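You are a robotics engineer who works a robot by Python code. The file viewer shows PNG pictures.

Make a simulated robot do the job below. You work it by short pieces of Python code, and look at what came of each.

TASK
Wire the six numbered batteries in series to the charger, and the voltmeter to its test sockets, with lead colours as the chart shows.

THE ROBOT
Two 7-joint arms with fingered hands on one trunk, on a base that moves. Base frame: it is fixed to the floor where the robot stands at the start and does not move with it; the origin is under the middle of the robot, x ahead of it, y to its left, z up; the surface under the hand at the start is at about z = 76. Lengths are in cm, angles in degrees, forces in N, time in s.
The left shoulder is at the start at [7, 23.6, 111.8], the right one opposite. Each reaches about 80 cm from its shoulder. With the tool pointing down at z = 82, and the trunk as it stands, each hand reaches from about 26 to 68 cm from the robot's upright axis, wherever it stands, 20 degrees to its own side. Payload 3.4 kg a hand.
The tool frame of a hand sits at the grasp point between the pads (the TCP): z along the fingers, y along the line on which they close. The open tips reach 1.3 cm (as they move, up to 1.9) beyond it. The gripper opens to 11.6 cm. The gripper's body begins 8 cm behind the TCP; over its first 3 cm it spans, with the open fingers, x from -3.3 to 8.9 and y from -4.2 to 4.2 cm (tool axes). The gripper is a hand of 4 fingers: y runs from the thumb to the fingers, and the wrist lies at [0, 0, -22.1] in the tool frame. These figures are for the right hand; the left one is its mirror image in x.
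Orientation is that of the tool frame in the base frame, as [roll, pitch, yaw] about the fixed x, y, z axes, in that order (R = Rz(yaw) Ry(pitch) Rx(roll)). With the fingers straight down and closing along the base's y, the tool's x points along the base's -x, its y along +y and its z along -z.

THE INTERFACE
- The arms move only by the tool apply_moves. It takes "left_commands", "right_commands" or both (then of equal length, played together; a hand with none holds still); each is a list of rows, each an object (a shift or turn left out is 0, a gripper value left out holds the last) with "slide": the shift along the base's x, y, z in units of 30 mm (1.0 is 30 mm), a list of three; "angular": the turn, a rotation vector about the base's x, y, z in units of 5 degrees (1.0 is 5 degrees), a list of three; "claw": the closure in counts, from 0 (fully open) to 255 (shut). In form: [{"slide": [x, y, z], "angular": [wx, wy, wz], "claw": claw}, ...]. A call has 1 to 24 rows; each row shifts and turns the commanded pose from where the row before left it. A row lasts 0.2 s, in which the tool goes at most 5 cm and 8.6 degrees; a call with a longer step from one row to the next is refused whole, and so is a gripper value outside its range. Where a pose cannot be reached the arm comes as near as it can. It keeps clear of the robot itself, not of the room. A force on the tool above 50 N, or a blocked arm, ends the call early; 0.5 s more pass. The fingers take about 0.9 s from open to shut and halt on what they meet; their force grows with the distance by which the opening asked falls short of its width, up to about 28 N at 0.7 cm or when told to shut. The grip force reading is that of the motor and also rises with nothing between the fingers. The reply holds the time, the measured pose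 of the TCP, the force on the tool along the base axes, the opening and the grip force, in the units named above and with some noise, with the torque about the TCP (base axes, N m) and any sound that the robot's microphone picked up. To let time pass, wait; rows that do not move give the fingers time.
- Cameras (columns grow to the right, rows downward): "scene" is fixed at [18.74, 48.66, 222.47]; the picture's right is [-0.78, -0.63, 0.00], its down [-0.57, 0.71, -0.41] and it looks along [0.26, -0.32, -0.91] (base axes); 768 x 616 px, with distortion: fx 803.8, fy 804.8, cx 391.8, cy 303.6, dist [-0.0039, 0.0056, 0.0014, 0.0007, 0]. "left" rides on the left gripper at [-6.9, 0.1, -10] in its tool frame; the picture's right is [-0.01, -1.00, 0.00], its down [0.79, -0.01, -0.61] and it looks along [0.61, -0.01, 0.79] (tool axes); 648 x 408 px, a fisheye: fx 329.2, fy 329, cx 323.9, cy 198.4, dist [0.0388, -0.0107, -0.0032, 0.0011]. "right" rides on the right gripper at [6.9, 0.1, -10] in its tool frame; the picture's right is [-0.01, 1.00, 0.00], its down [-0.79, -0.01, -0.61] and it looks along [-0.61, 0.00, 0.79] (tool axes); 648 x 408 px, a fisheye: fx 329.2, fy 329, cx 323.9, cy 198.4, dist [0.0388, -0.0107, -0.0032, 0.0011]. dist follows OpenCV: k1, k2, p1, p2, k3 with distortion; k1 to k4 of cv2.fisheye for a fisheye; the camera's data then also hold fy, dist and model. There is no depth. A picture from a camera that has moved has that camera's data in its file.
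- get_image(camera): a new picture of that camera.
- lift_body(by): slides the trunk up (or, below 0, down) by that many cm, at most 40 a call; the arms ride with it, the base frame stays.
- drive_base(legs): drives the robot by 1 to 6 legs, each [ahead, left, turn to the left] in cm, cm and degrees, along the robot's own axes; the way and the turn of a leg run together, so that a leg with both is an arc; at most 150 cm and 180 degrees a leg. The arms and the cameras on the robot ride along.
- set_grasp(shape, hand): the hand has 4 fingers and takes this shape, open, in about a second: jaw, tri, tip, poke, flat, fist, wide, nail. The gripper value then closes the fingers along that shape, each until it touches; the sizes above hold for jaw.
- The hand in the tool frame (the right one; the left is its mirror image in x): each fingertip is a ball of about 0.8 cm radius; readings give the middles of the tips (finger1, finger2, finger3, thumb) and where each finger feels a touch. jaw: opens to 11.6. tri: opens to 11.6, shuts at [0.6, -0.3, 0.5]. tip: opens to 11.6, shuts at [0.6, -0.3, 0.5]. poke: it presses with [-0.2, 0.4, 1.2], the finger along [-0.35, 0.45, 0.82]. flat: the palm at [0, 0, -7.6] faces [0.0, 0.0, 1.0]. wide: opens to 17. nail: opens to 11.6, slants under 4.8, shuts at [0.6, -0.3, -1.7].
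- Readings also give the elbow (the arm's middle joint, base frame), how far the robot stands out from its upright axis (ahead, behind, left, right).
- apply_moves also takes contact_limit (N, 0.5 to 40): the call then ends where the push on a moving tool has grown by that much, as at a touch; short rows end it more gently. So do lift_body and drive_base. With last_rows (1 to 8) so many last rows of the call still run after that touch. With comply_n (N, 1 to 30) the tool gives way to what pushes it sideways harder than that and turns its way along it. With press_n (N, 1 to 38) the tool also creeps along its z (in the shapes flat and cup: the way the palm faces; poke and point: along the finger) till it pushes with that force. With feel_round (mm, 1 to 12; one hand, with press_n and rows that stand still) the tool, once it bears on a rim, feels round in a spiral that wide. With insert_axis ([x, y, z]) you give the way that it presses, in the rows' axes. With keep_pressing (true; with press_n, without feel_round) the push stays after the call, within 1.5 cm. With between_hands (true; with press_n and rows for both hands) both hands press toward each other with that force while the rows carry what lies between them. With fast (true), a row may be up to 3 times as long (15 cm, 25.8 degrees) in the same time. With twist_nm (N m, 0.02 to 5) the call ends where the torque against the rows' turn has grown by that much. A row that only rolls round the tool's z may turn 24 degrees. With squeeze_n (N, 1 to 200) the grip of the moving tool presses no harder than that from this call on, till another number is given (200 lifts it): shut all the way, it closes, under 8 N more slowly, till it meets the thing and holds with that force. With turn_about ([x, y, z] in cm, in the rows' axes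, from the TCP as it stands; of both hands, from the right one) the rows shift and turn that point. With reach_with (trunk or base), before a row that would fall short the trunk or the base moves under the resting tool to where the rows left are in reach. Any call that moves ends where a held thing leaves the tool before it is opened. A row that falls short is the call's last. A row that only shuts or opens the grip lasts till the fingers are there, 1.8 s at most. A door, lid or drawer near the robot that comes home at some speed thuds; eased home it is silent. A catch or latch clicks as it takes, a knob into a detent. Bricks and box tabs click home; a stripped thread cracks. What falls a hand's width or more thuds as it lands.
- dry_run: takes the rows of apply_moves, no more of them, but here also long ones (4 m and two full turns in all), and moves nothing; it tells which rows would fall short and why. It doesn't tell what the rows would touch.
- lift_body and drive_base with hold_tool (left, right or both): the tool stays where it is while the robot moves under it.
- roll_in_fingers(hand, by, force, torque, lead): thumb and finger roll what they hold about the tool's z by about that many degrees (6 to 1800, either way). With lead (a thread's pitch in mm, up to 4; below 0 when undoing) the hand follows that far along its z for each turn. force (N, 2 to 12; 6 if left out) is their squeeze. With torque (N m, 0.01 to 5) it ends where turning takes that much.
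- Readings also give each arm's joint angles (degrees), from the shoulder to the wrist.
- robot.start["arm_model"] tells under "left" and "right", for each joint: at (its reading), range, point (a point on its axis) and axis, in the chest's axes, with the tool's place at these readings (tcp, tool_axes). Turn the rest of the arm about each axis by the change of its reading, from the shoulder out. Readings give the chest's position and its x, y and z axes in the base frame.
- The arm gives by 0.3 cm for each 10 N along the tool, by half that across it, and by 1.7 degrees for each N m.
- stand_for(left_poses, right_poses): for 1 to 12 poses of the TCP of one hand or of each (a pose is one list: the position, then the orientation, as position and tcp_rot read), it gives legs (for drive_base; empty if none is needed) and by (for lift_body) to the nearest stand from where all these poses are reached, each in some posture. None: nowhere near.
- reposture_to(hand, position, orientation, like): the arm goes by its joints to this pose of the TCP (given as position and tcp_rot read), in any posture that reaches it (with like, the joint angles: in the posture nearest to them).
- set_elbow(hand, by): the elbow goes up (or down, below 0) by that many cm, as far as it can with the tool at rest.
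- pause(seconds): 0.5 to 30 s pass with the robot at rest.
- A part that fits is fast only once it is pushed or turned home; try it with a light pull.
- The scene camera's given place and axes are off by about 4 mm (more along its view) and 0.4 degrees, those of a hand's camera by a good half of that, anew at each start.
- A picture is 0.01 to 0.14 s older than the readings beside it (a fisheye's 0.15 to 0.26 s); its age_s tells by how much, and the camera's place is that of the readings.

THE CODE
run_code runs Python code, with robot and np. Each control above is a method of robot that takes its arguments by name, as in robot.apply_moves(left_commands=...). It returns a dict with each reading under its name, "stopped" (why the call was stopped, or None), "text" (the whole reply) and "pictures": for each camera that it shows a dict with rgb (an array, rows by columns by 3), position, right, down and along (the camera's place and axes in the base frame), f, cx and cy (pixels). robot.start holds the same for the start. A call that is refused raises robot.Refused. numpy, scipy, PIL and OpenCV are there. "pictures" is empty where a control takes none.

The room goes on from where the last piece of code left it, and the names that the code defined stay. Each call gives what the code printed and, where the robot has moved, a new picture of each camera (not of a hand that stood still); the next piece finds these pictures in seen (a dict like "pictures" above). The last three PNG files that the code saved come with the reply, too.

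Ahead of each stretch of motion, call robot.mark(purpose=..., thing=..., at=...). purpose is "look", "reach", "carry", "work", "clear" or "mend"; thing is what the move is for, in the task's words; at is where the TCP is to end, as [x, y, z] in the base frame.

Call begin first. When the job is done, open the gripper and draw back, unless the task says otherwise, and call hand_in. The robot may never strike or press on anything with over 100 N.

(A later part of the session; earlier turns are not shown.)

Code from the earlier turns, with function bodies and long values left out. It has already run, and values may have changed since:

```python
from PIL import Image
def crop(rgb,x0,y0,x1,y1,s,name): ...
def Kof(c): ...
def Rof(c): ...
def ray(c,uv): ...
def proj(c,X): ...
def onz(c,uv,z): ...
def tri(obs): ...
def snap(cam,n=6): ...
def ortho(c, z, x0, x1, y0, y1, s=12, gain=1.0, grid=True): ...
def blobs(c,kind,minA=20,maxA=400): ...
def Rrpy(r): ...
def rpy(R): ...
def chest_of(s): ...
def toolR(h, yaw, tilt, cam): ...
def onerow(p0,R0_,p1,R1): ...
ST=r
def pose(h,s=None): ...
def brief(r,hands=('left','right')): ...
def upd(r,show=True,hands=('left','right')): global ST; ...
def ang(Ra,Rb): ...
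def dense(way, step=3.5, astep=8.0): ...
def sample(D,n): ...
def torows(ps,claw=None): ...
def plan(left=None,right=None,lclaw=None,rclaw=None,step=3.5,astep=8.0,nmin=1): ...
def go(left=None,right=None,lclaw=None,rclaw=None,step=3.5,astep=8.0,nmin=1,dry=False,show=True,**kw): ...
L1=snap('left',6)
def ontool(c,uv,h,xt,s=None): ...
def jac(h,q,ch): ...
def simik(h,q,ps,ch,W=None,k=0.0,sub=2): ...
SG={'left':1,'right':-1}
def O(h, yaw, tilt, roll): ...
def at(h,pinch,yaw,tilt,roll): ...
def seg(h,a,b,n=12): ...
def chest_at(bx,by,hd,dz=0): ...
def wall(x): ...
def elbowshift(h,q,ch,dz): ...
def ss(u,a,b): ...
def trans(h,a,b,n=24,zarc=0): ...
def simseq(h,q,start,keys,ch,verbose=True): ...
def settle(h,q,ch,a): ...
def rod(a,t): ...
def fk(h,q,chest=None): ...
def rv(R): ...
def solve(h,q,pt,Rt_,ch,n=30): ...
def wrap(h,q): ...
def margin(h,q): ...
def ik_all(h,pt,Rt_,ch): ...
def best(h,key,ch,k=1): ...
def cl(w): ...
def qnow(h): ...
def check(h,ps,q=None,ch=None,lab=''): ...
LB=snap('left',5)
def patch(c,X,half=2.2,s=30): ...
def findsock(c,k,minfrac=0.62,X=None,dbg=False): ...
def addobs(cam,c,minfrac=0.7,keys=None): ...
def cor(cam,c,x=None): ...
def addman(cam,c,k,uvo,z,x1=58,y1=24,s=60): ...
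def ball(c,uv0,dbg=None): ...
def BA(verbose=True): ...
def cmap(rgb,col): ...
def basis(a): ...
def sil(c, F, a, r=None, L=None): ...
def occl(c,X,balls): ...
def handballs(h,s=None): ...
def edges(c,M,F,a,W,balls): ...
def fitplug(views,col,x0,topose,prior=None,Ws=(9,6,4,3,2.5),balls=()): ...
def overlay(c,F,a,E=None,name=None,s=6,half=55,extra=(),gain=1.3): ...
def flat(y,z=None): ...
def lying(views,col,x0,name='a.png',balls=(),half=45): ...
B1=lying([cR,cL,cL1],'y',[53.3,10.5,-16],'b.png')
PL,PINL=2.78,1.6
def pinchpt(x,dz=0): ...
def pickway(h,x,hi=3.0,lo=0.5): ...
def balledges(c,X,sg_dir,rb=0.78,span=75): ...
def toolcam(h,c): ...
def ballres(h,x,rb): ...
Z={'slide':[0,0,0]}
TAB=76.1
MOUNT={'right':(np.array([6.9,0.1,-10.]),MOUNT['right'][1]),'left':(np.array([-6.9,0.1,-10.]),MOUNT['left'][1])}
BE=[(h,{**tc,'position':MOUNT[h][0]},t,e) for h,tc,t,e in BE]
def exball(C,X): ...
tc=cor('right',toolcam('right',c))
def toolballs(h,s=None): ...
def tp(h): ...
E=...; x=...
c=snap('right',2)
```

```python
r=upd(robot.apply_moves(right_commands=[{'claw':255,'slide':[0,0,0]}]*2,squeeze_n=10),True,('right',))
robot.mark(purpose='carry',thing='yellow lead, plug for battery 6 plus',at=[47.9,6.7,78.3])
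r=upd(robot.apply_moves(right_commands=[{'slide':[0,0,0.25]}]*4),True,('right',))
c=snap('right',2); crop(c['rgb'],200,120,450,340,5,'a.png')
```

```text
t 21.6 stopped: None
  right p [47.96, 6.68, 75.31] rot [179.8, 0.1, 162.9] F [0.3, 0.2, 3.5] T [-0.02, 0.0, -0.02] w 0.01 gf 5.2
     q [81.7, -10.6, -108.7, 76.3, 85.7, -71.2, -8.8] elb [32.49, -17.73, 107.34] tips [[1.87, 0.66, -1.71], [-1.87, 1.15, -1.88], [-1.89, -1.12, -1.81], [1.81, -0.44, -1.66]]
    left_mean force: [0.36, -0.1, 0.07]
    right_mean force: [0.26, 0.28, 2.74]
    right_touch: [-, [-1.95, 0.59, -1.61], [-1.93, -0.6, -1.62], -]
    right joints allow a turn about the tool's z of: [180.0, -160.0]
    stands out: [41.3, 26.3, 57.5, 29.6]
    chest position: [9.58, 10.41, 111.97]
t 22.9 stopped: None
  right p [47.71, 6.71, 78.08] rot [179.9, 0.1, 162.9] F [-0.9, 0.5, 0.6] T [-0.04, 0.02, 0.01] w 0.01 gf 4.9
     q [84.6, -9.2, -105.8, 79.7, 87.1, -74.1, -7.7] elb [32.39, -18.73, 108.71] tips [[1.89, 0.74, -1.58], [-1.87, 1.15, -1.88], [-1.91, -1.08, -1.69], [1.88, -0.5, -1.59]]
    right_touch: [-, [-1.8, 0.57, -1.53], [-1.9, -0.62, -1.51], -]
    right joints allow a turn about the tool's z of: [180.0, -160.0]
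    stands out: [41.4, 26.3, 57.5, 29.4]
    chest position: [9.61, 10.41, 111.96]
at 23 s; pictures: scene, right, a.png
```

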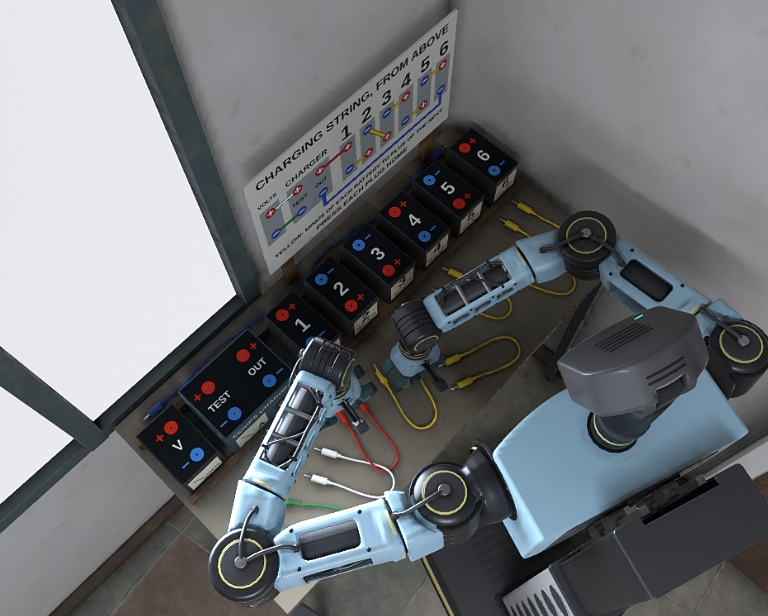

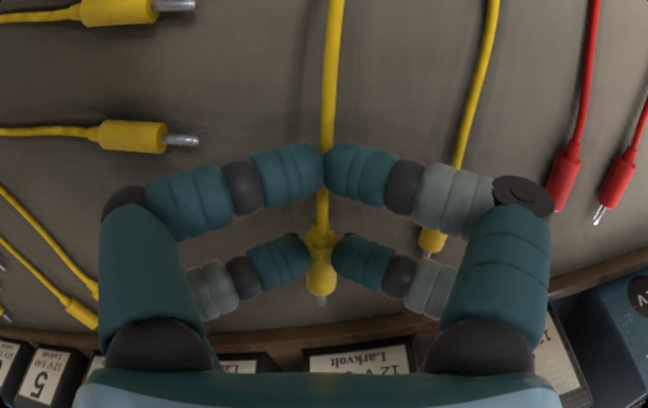

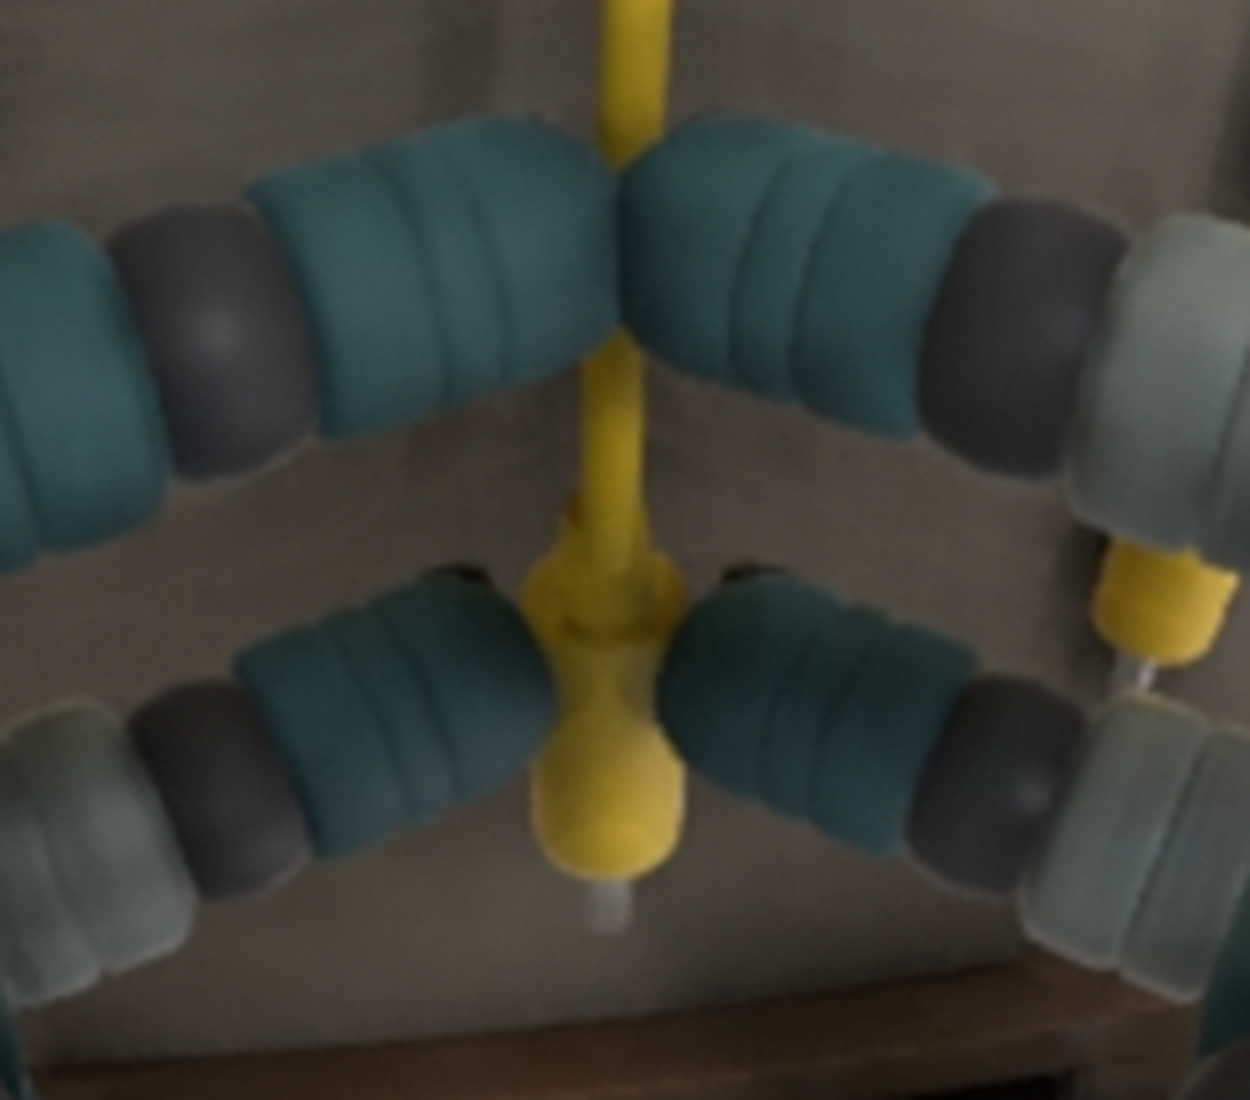

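```python
def inhand(h,col,c=None,x0=None,name='a.png',zs=0.15):
    c=c or snap(h,3); tc=cor(h,toolcam(h,c)); T=np.array(ST[h+'_fingertips']); far=T[T[:,0]*SG[h]>0]; m=far.mean(0)
    x0=np.array([2.1,m[1],m[2]+0.25,0,0]) if x0 is None else np.array(x0,float)
    x,E,s=fitplug([tc],col,x0,tp(h),prior=lambda y:(y-x0)/[1,0.3,zs,10,15],balls=[(b,rb-0.1) for b,rb in toolballs(h)],Ws=(6,4,3,2.5))
    F,a=tp(h)(x); print(h,'in hand: d %.2f y %.2f z %.2f yaw %.1f pitch %.1f'%tuple(x),'tip',F+a*PINL,'n',len(E[0][0]),'rms %.2f'%(0.6*np.sqrt(np.mean(s.fun**2))))
    im=overlay(tc,F,a,E[0],name,half=60); return x,im
x,_=inhand('right','y')
r=upd(robot.apply_moves(right_commands=[{'claw':255,'slide':[0,0,0]}]*3,squeeze_n=200),True,('right',))
x,_=inhand('right','y',name='b.png')
```

```text
right in hand: d 2.00 y 0.01 z -1.57 yaw -0.2 pitch 4.1 tip [-5.49  0.   -1.31] n 22 rms 0.20
t 23.5 stopped: None
  right p [47.72, 6.72, 78.08] rot [179.9, 0.0, 162.9] F [-0.2, -0.3, -0.6] T [-0.01, -0.02, 0.01] w 0.01 gf 4.4
     q [84.5, -9.2, -105.8, 79.7, 87.1, -74.1, -7.7] elb [32.39, -18.73, 108.71] tips [[1.89, 0.74, -1.58], [-1.87, 1.15, -1.88], [-1.91, -1.08, -1.69], [1.88, -0.5, -1.59]]
    left_mean force: [0.03, -0.14, -0.27]
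    right_mean force: [-0.32, -0.08, -0.21]
    right_touch: [-, [-1.83, 0.56, -1.46], [-1.89, -0.62, -1.46], -]
    right joints allow a turn about the tool's z of: [180.0, -160.0]
    stands out: [41.4, 26.3, 57.5, 29.4]
    chest position: [9.61, 10.4, 111.96]
right in hand: d 1.97 y 0.01 z -1.59 yaw -0.1 pitch 4.2 tip [-5.46  0.01 -1.32] n 22 rms 0.21
at 24 s; pictures: scene, a.png, b.png
```

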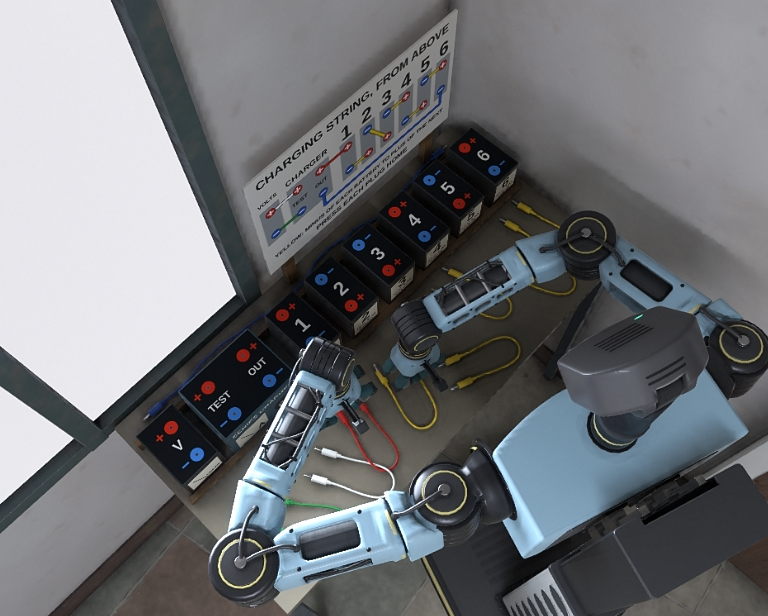

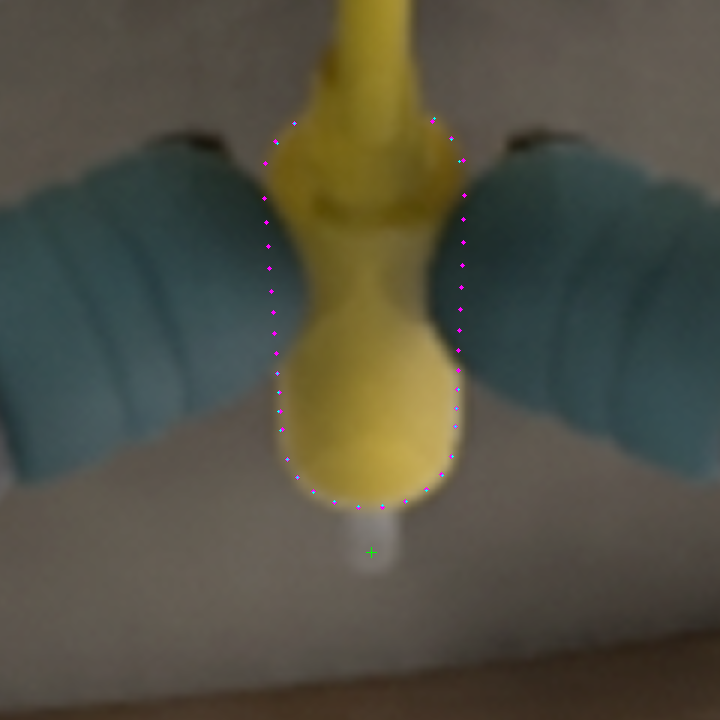

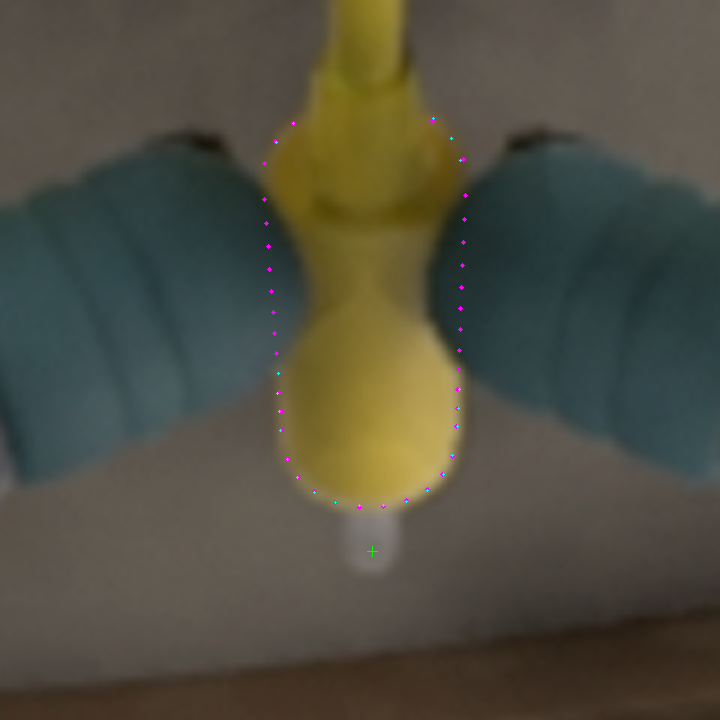

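```python
TZ={'left':0.45,'right':-1.7}
def at(h,pinch,yaw,tilt,roll):
    R=O(h,yaw,tilt,roll); return np.array(pinch,float)-R@np.array([1.9*SG[h],0,TZ[h]]),R
def pinch(h): p,R=pose(h); return p+R@np.array([1.9*SG[h],0,TZ[h]])
robot.mark(purpose='reach',thing='yellow lead, plug for battery 5 minus',at=[49.4,11.7,81])
upd(robot.set_grasp(shape='tip',hand='left'),False)
B1=lying([cor('left',LB),cor('left',L1)],'y',B1,None)
wr=[at('right',(49,-1,82),-15,0,0),at('right',(48,-5.5,83),-12,0,0)]
wl=[at('left',pinchpt(B1,4),B1[2],0,0)]
out,pp,n=plan(wl,wr,step=2.2)
for h in pp: check(h,pp[h])
print([round(np.linalg.norm(a[0][:2]-b[0][:2]),1) for a,b in zip(pp['left'],pp['right'])])
r=go(wl,wr,lclaw=cl(2.4),step=2.2)
c=snap('left',3); B1=lying([cor('left',c)],'y',B1,'a.png',balls=handballs('left'))
```

```text
plug face [53.16 10.49 76.7 ] heading -17.3 n [38, 38] rms 0.35
 left q [ 74  58 -91 128  75 -84 -12] elb [ 49.  42. 107.] elb zmin 107 wall(elb,wrist) 86.3 56.0 wrist zmin 104 margin 8 err 0.0 dq 4
 right q [  91   14 -105   99   88  -75  -18] elb [ 29. -29. 112.] elb zmin 109 wall(elb,wrist) 13.8 39.1 wrist zmin 100 margin 17 err 0.0 dq 3
[np.float64(17.1), np.float64(17.1), np.float64(17.0), np.float64(17.0), np.float64(17.0), np.float64(17.0), np.float64(17.1), np.float64(17.1)]
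t 26.4 stopped: None
  left p [49.3, 11.38, 81.29] rot [-179.8, -0.1, -17.2] F [-0.8, 0.8, -0.9] T [0.01, 0.0, 0.0] w 2.49 gf 0.1
     q [72.5, 58.3, -89.3, 128.4, 73.8, -84.7, -11.5] elb [49.33, 41.76, 107.13] tips [[-1.87, 1.99, 0.37], [1.91, 2.03, 0.41], [1.95, -2.02, 0.5], [-1.85, -2.01, 0.34]]
  right p [46.23, -5.23, 81.54] rot [179.8, 0.1, 167.7] F [-0.3, -1.5, 0.2] T [-0.01, 0.01, 0.0] w 0.01 gf 4.7
     q [90.3, 14.3, -104.8, 98.8, 87.8, -75.1, -17.9] elb [28.62, -29.23, 111.62] tips [[1.89, 0.74, -1.58], [-1.87, 1.15, -1.88], [-1.91, -1.08, -1.69], [1.88, -0.5, -1.59]]
    right_touch: [-, [-1.81, 0.73, -1.52], [-1.93, -0.55, -1.51], -]
    left joints allow a turn about the tool's z of: [160.0, -180.0]
    right joints allow a turn about the tool's z of: [190.0, -150.0]
    stands out: [44.3, 26.3, 51.5, 33.6]
    chest position: [9.46, 10.22, 112.1]
plug face [53.   10.68 76.7 ] heading -15.5 n [36] rms 1.24
at 26 s; pictures: scene, right, left, a.png
```

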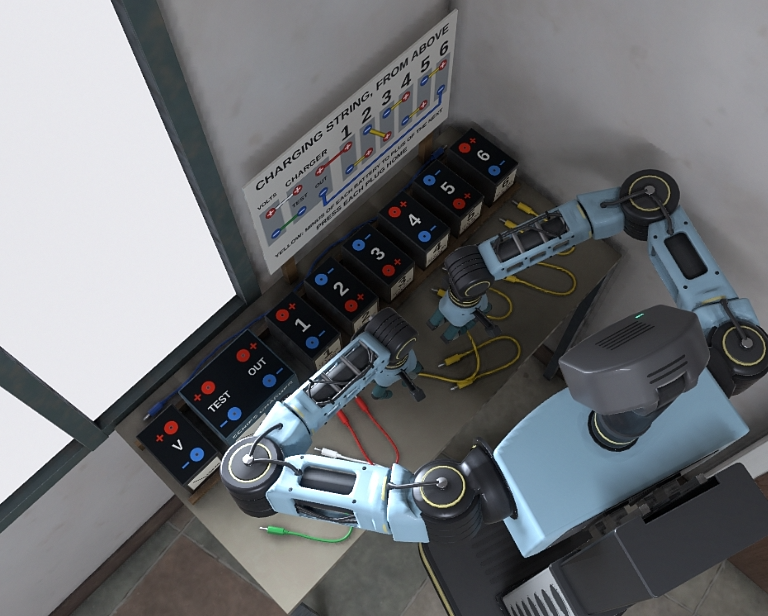

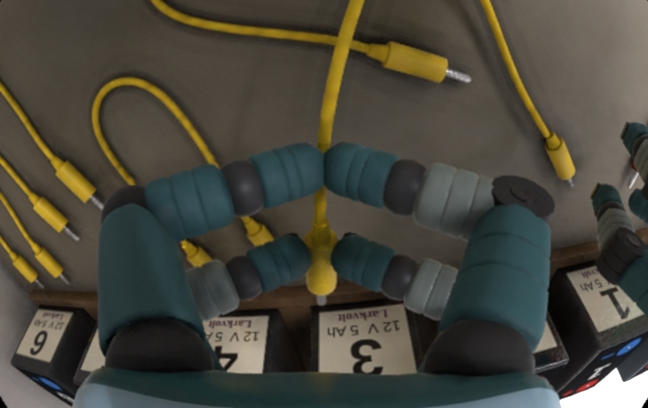

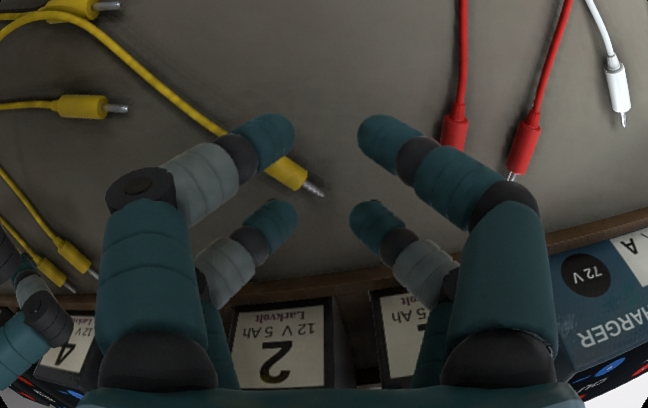

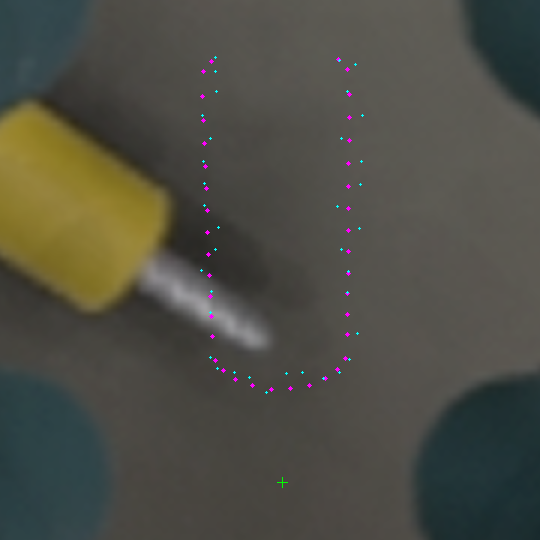

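```python
cl_=cor('left',c); cr_=cor('right',snap('right',3)); cs_=cor('scene',snap('scene',4))
f=onz(cl_,(303,182),TAB+0.6); t=onz(cl_,(324,196),TAB+0.6); hd=np.degrees(np.arctan2(*(t-f)[1::-1])); print(f,hd)
B1=lying([cl_,cr_],'y',[f[0],f[1],hd],'a.png',balls=handballs('left')+handballs('right'))
print(lying([cl_],'y',B1,None,balls=handballs('left')))
Image.fromarray(ortho(cs_,77,30,62,-25,25,24,1.4)).save('b.png')
```

```text
[51.75  9.8  76.7 ] 33.55439585353508
plug face [51.62  9.7  76.7 ] heading 33.2 n [25, 38] rms 0.31
plug face [51.62  9.7  76.7 ] heading 33.6 n [25] rms 0.30
[51.62  9.7  33.61]
at 26 s; pictures: a.png, b.png
```

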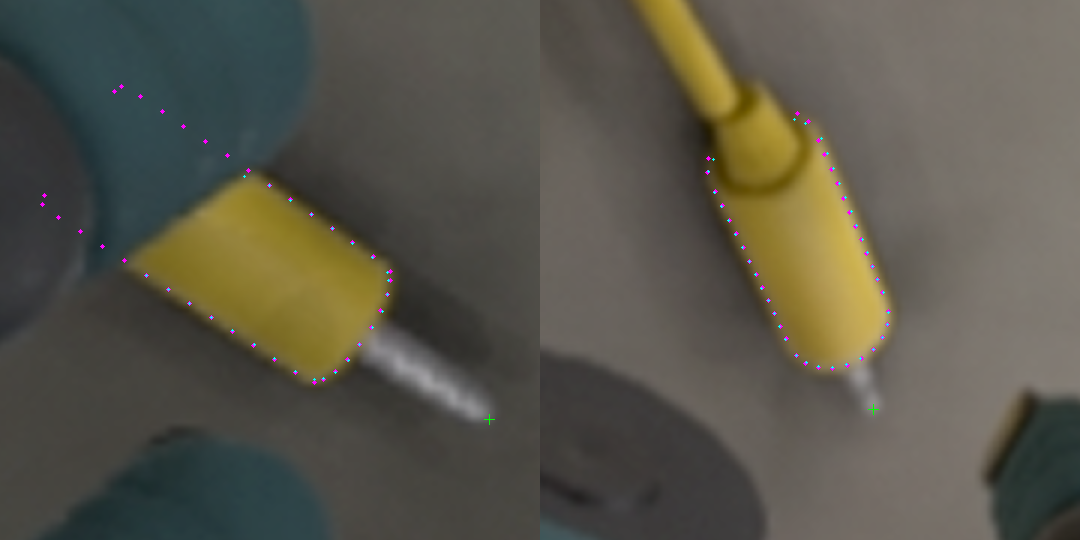

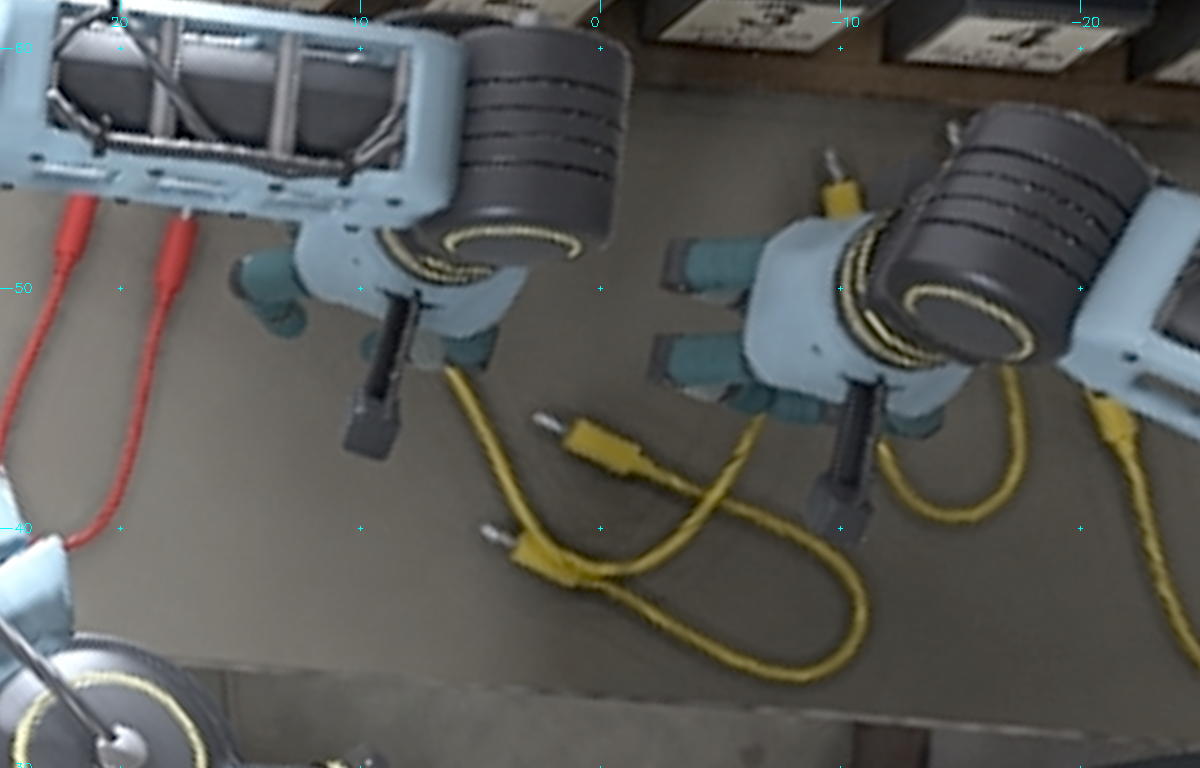

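```python
wr=[at('right',(46.5,-10.5,83),-42,0,0)]
wl=[at('left',pinchpt(B1,3.5)+[0.5,0.5,0],B1[2]+3,0,0)]
out,pp,n=plan(wl,wr,step=1.5)
for h in pp: check(h,pp[h])
robot.mark(purpose='reach',thing='yellow lead, plug for battery 5 minus',at=wl[-1][0].round(1).tolist())
r=go(wl,wr,step=1.5)
c=snap('left',3); cl_=cor('left',c); crop(c['rgb'],200,80,450,300,4,'a.png')
```

```text
left q [ 69  50 -86 124  72 -87  45] elb [ 50.  38. 105.] elb zmin 105 wall(elb,wrist) 82.9 52.4 wrist zmin 103 margin 16 err 0.0 dq 8
 right q [  91   22 -106  103   87  -75    9] elb [ 26. -32. 112.] elb zmin 112 wall(elb,wrist) 10.4 34.8 wrist zmin 104 margin 38 err 0.0 dq 4
t 28.6 stopped: None
  left p [48.85, 8.12, 80.85] rot [179.9, -0.1, 36.0] F [0.5, -0.5, -0.3] T [0.0, 0.0, 0.02] w 2.49 gf 0.0
     q [70.3, 50.5, -86.5, 124.5, 72.7, -87.4, 44.8] elb [50.3, 38.34, 105.77] tips [[-1.85, 1.99, 0.56], [1.86, 2.03, 0.44], [1.95, -2.02, 0.5], [-1.85, -2.01, 0.34]]
  right p [45.27, -9.24, 81.08] rot [-179.7, -0.2, 138.1] F [-0.4, 0.5, 0.1] T [0.0, -0.02, -0.01] w 0.01 gf 4.8
     q [91.3, 21.5, -106.1, 102.9, 87.7, -74.6, 8.6] elb [26.56, -31.94, 111.77] tips [[1.89, 0.74, -1.58], [-1.87, 1.15, -1.88], [-1.94, -1.14, -1.79], [1.88, -0.5, -1.59]]
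    right_touch: [-, [-1.87, 0.59, -1.54], [-1.82, -0.63, -1.5], -]
    left joints allow a turn about the tool's z of: [220.0, -130.0]
    right joints allow a turn about the tool's z of: [160.0, -180.0]
    stands out: [45.5, 26.3, 49.2, 37.2]
    chest position: [9.56, 10.28, 111.78]
at 29 s; pictures: scene, right, left, a.png
```

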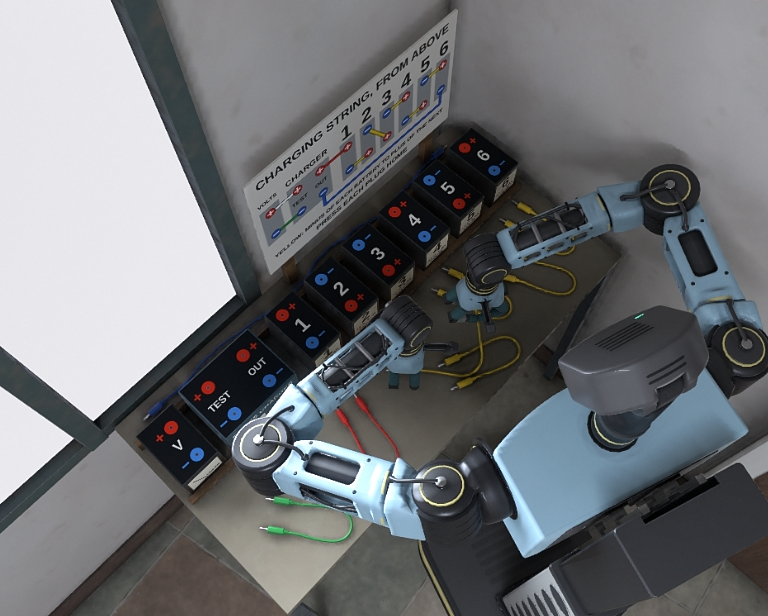

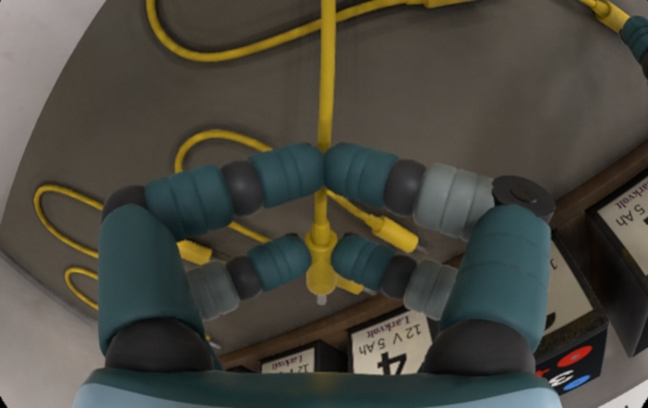

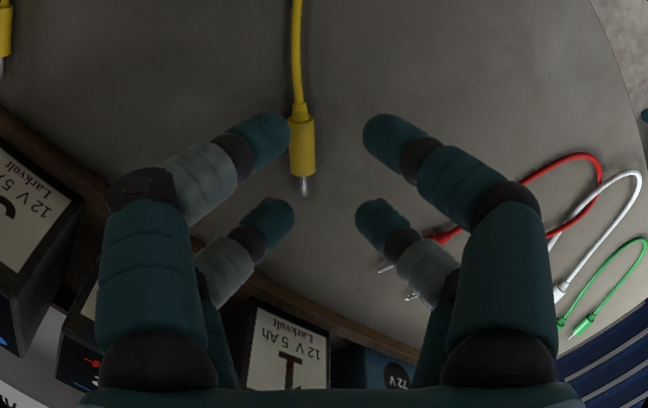

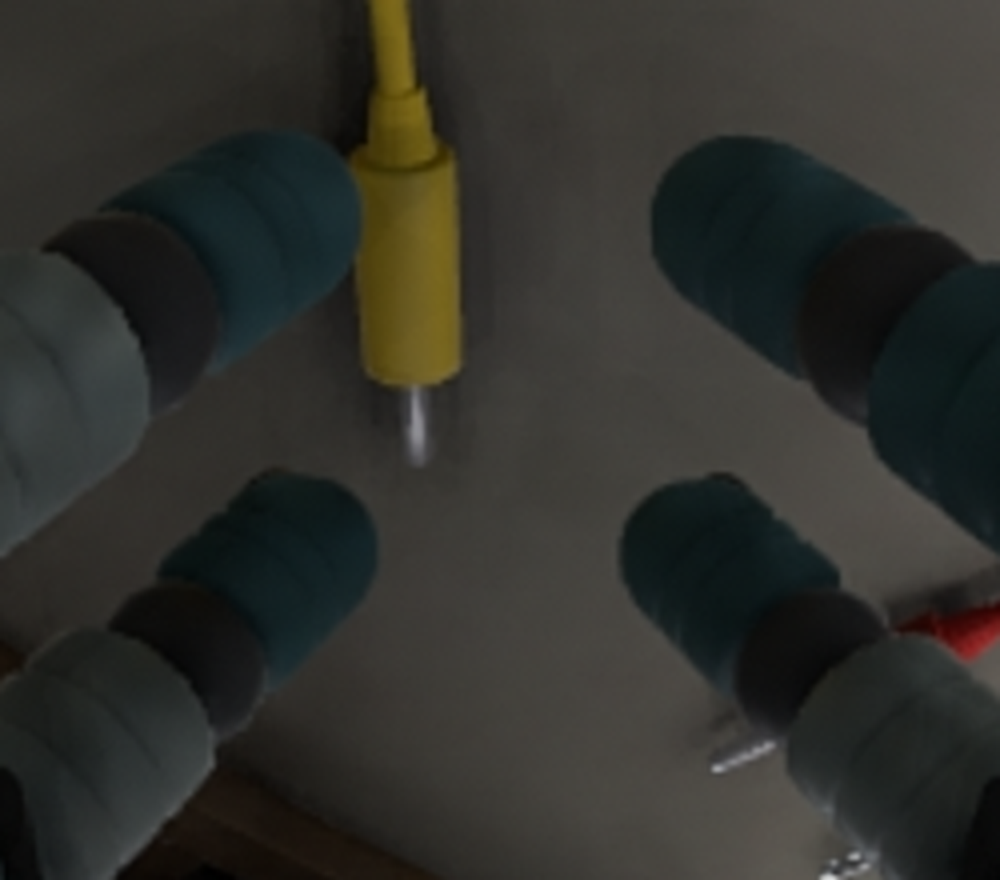

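```python
def guess(c,uvf,uvt):
    f=onz(c,uvf,TAB+0.6); t=onz(c,uvt,TAB+0.6); return [f[0],f[1],np.degrees(np.arctan2(*(t-f)[1::-1]))]
B1=lying([cl_],'y',guess(cl_,(303,173),(305,196)),'a.png',balls=handballs('left'))
w=pickway('left',B1,2.0,0.15)
robot.mark(purpose='reach',thing='yellow lead, plug for battery 5 minus',at=w[-1][0].round(1).tolist())
r=go(left=w,step=1.2); print(w[-1][0])
r=upd(robot.apply_moves(left_commands=[Z]*3,press_n=10),True,('left',))
c=snap('left',3); tc=cor('left',toolcam('left',c))
x,E,s=fitplug([tc],'y',[2.0,0,0.6,0,0],tp('left'),prior=lambda y:(y-[2,0,0.6,0,0])/[1,1,0.1,10,0.5],balls=toolballs('left')); print(x)
overlay(tc,*tp('left')(x),E[0],'b.png',half=70)
```

```text
plug face [51.03  8.61 76.7 ] heading 37.2 n [34] rms 0.29
t 29.8 stopped: None
  left p [47.86, 6.17, 77.69] rot [-179.7, 0.0, 37.3] F [0.0, -0.7, 0.3] T [0.01, 0.01, -0.01] w 2.49 gf 0.0
     q [67.8, 45.1, -89.8, 120.1, 68.5, -84.7, 48.1] elb [50.59, 36.26, 103.89] tips [[-1.85, 1.99, 0.56], [1.86, 2.03, 0.44], [1.95, -2.02, 0.5], [-1.85, -2.01, 0.34]]
    right_touch: [-, [-1.77, 0.61, -1.49], [-1.86, -0.68, -1.5], -]
    left joints allow a turn about the tool's z of: [220.0, -130.0]
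    stands out: [45.5, 26.3, 47.0, 37.2]
    chest position: [9.51, 10.15, 111.96]
[47.88  6.23 77.5 ]
t 30.8 stopped: None
  left p [47.87, 6.18, 77.5] rot [-180.0, 0.0, 37.3] F [0.9, 0.9, 14.4] T [0.03, 0.02, -0.01] w 2.53 gf 0.0
     q [67.3, 45.0, -90.1, 119.5, 67.9, -84.0, 47.8] elb [50.83, 36.18, 103.98] tips [[-1.86, 2.08, 0.37], [1.88, 2.0, 0.38], [1.91, -2.03, 0.42], [-1.85, -2.01, 0.34]]
    left_mean force: [0.72, 0.83, 5.75]
    left_touch: [[-1.85, 2.08, 1.31], [1.79, 2.08, 1.37], [1.82, -2.21, 1.23], [-1.96, -2.22, 1.29]]
    right_mean force: [-0.04, 0.25, -0.35]
    right_touch: [-, [-1.78, 0.5, -1.5], [-1.92, -0.67, -1.5], -]
    left joints allow a turn about the tool's z of: [220.0, -130.0]
    stands out: [45.4, 26.3, 47.0, 37.2]
    chest position: [9.36, 10.17, 112.11]
[ 1.97 -0.    0.66  0.02  0.24]
at 31 s; pictures: scene, left, a.png, b.png
```

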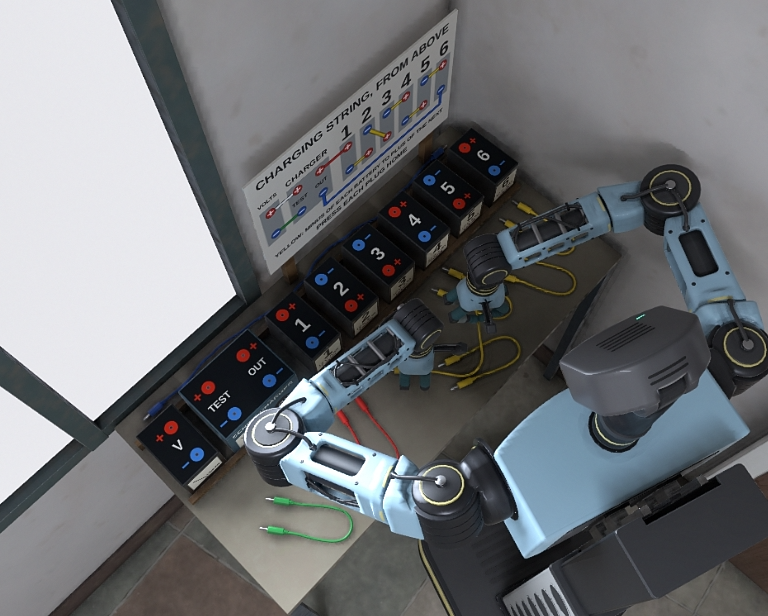

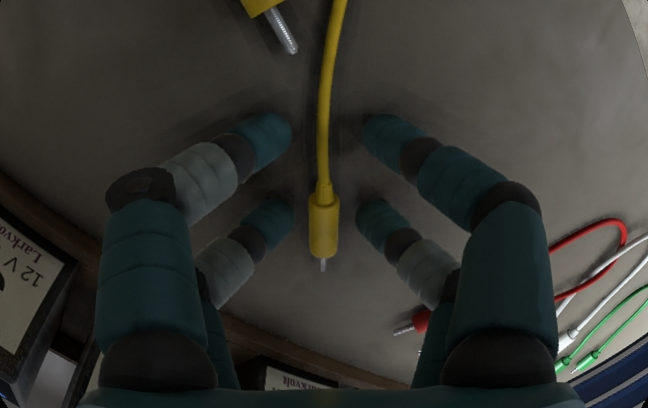

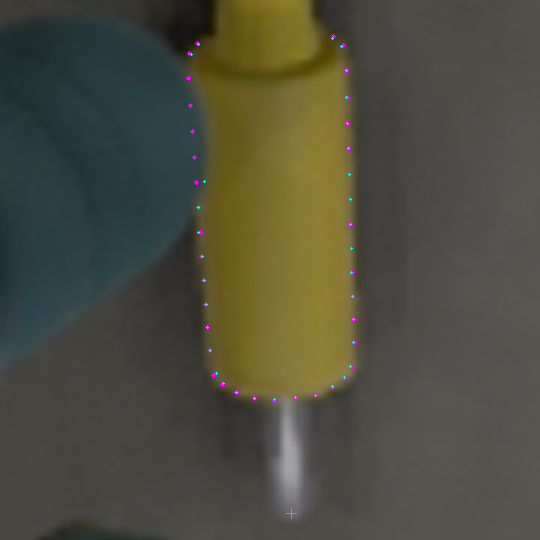

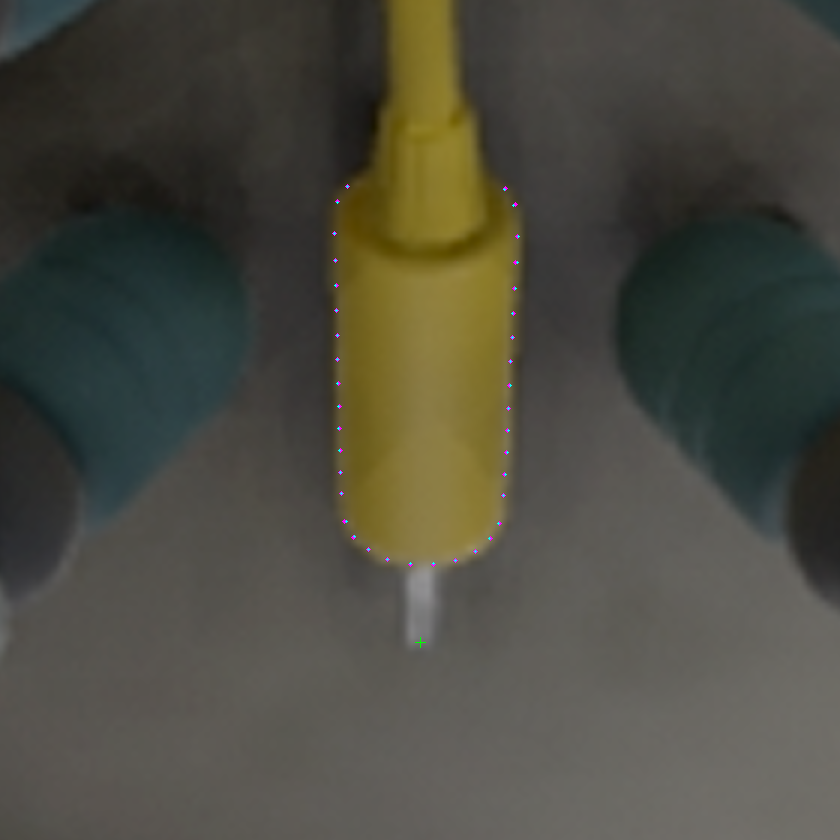

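```python
r=upd(robot.apply_moves(left_commands=[{'claw':255},Z,Z],press_n=6),True,('left',))
x,_=inhand('left','y',name='a.png')
```

```text
t 32.1 stopped: None
  left p [47.85, 6.17, 77.53] rot [-179.8, 0.0, 37.2] F [-0.7, 0.0, 3.9] T [0.06, -0.02, 0.05] w 0.61 gf 0.0
     q [67.4, 44.9, -90.0, 119.5, 68.0, -84.3, 47.8] elb [50.69, 36.06, 103.77] tips [[-1.9, 1.04, 0.41], [1.89, 1.3, 0.36], [1.89, -1.23, 0.43], [-1.89, -0.87, 0.41]]
    left_mean force: [-0.19, 0.56, 7.61]
    left_touch: [-, [1.76, 1.17, 1.05], [1.87, -1.16, 1.14], -]
    right_mean force: [0.01, 0.22, -0.05]
    right_touch: [-, [-1.75, 0.59, -1.51], [-1.85, -0.59, -1.51], -]
    left joints allow a turn about the tool's z of: [220.0, -130.0]
    stands out: [45.4, 26.3, 46.9, 37.2]
    chest position: [9.45, 10.15, 111.96]
left in hand: d 1.90 y -0.00 z 0.58 yaw 0.0 pitch 1.8 tip [ 5.4  -0.    0.69] n 27 rms 0.17
at 32 s; pictures: scene, left, a.png
```

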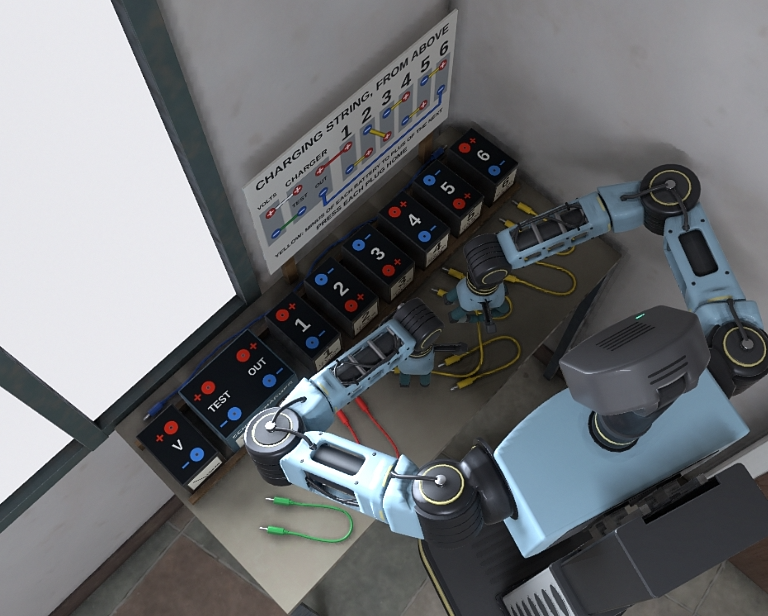

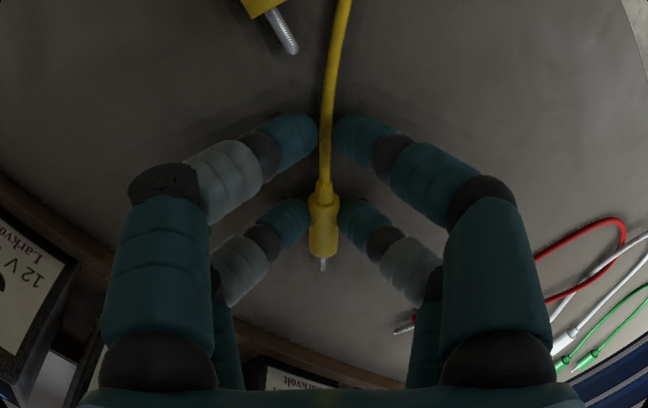

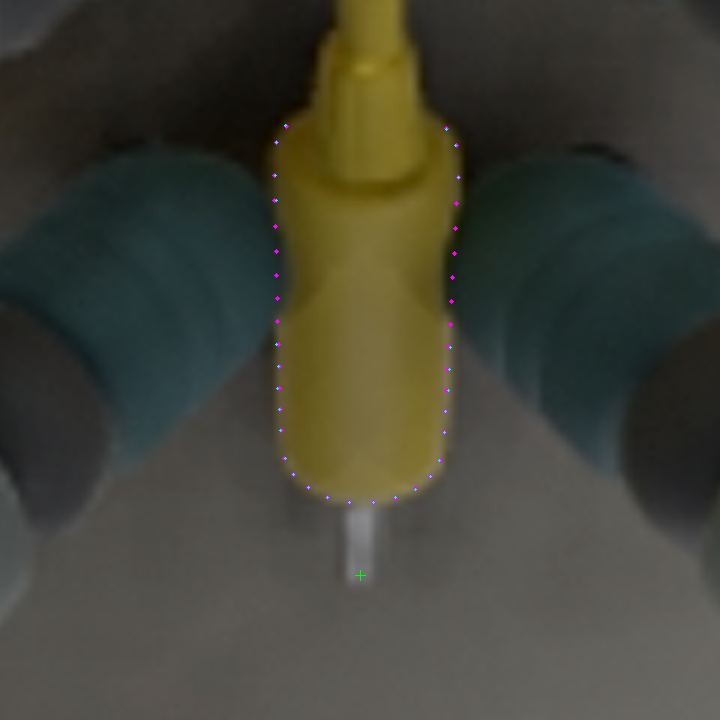

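```python
r=upd(robot.apply_moves(left_commands=[{'claw':255,'slide':[0,0,0]}]*3),True,('left',))
x,_=inhand('left','y',name='a.png')
robot.mark(purpose='carry',thing='yellow lead, plug for battery 5 minus',at=[47.9,6.2,80.5])
r=upd(robot.apply_moves(left_commands=[{'slide':[0,0,0.25]}]*4),True,('left',))
x,_=inhand('left','y',name='b.png')
```

```text
t 33.4 stopped: None
  left p [47.97, 6.15, 77.65] rot [-179.9, -0.1, 37.2] F [0.1, 0.2, 8.2] T [0.11, -0.11, -0.03] w 0.0 gf 5.1
     q [67.5, 44.9, -89.9, 119.6, 68.0, -84.5, 47.9] elb [50.69, 36.06, 103.77] tips [[-1.87, 0.63, 0.5], [1.9, 1.02, 0.25], [1.98, -1.01, 0.31], [-1.94, -0.43, 0.49]]
    left_mean force: [-0.49, 1.21, 7.69]
    left_touch: [-, [1.95, 0.48, 0.69], [1.9, -0.62, 0.6], -]
    right_mean force: [0.2, -0.13, -0.26]
    right_touch: [-, [-1.79, 0.48, -1.46], [-1.94, -0.57, -1.54], -]
    left joints allow a turn about the tool's z of: [220.0, -130.0]
    stands out: [45.4, 26.3, 46.9, 37.2]
    chest position: [9.42, 10.17, 111.97]
left in hand: d 1.76 y -0.02 z 0.54 yaw 0.6 pitch 4.1 tip [5.25 0.02 0.77] n 20 rms 0.24
t 35.0 stopped: None
  left p [48.09, 6.05, 80.15] rot [-179.8, -0.1, 37.2] F [0.4, 0.7, 0.5] T [0.0, 0.02, 0.01] w 0.0 gf 11.5
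     q [69.6, 45.6, -87.4, 121.9, 71.4, -87.6, 48.5] elb [50.77, 36.09, 105.01] tips [[-1.91, 0.67, 0.54], [1.92, 0.55, 0.18], [1.96, -0.45, 0.23], [-1.86, -0.54, 0.46]]
    right_touch: [-, [-1.81, 0.53, -1.44], [-1.96, -0.54, -1.49], -]
    left joints allow a turn about the tool's z of: [220.0, -140.0]
    stands out: [45.5, 26.3, 47.3, 37.2]
    chest position: [9.5, 10.27, 112.04]
left in hand: d 1.73 y -0.02 z 0.46 yaw -4.0 pitch -6.1 tip [ 5.21 -0.25  0.1 ] n 7 rms 0.50
at 35 s; pictures: scene, left, a.png, b.png
```

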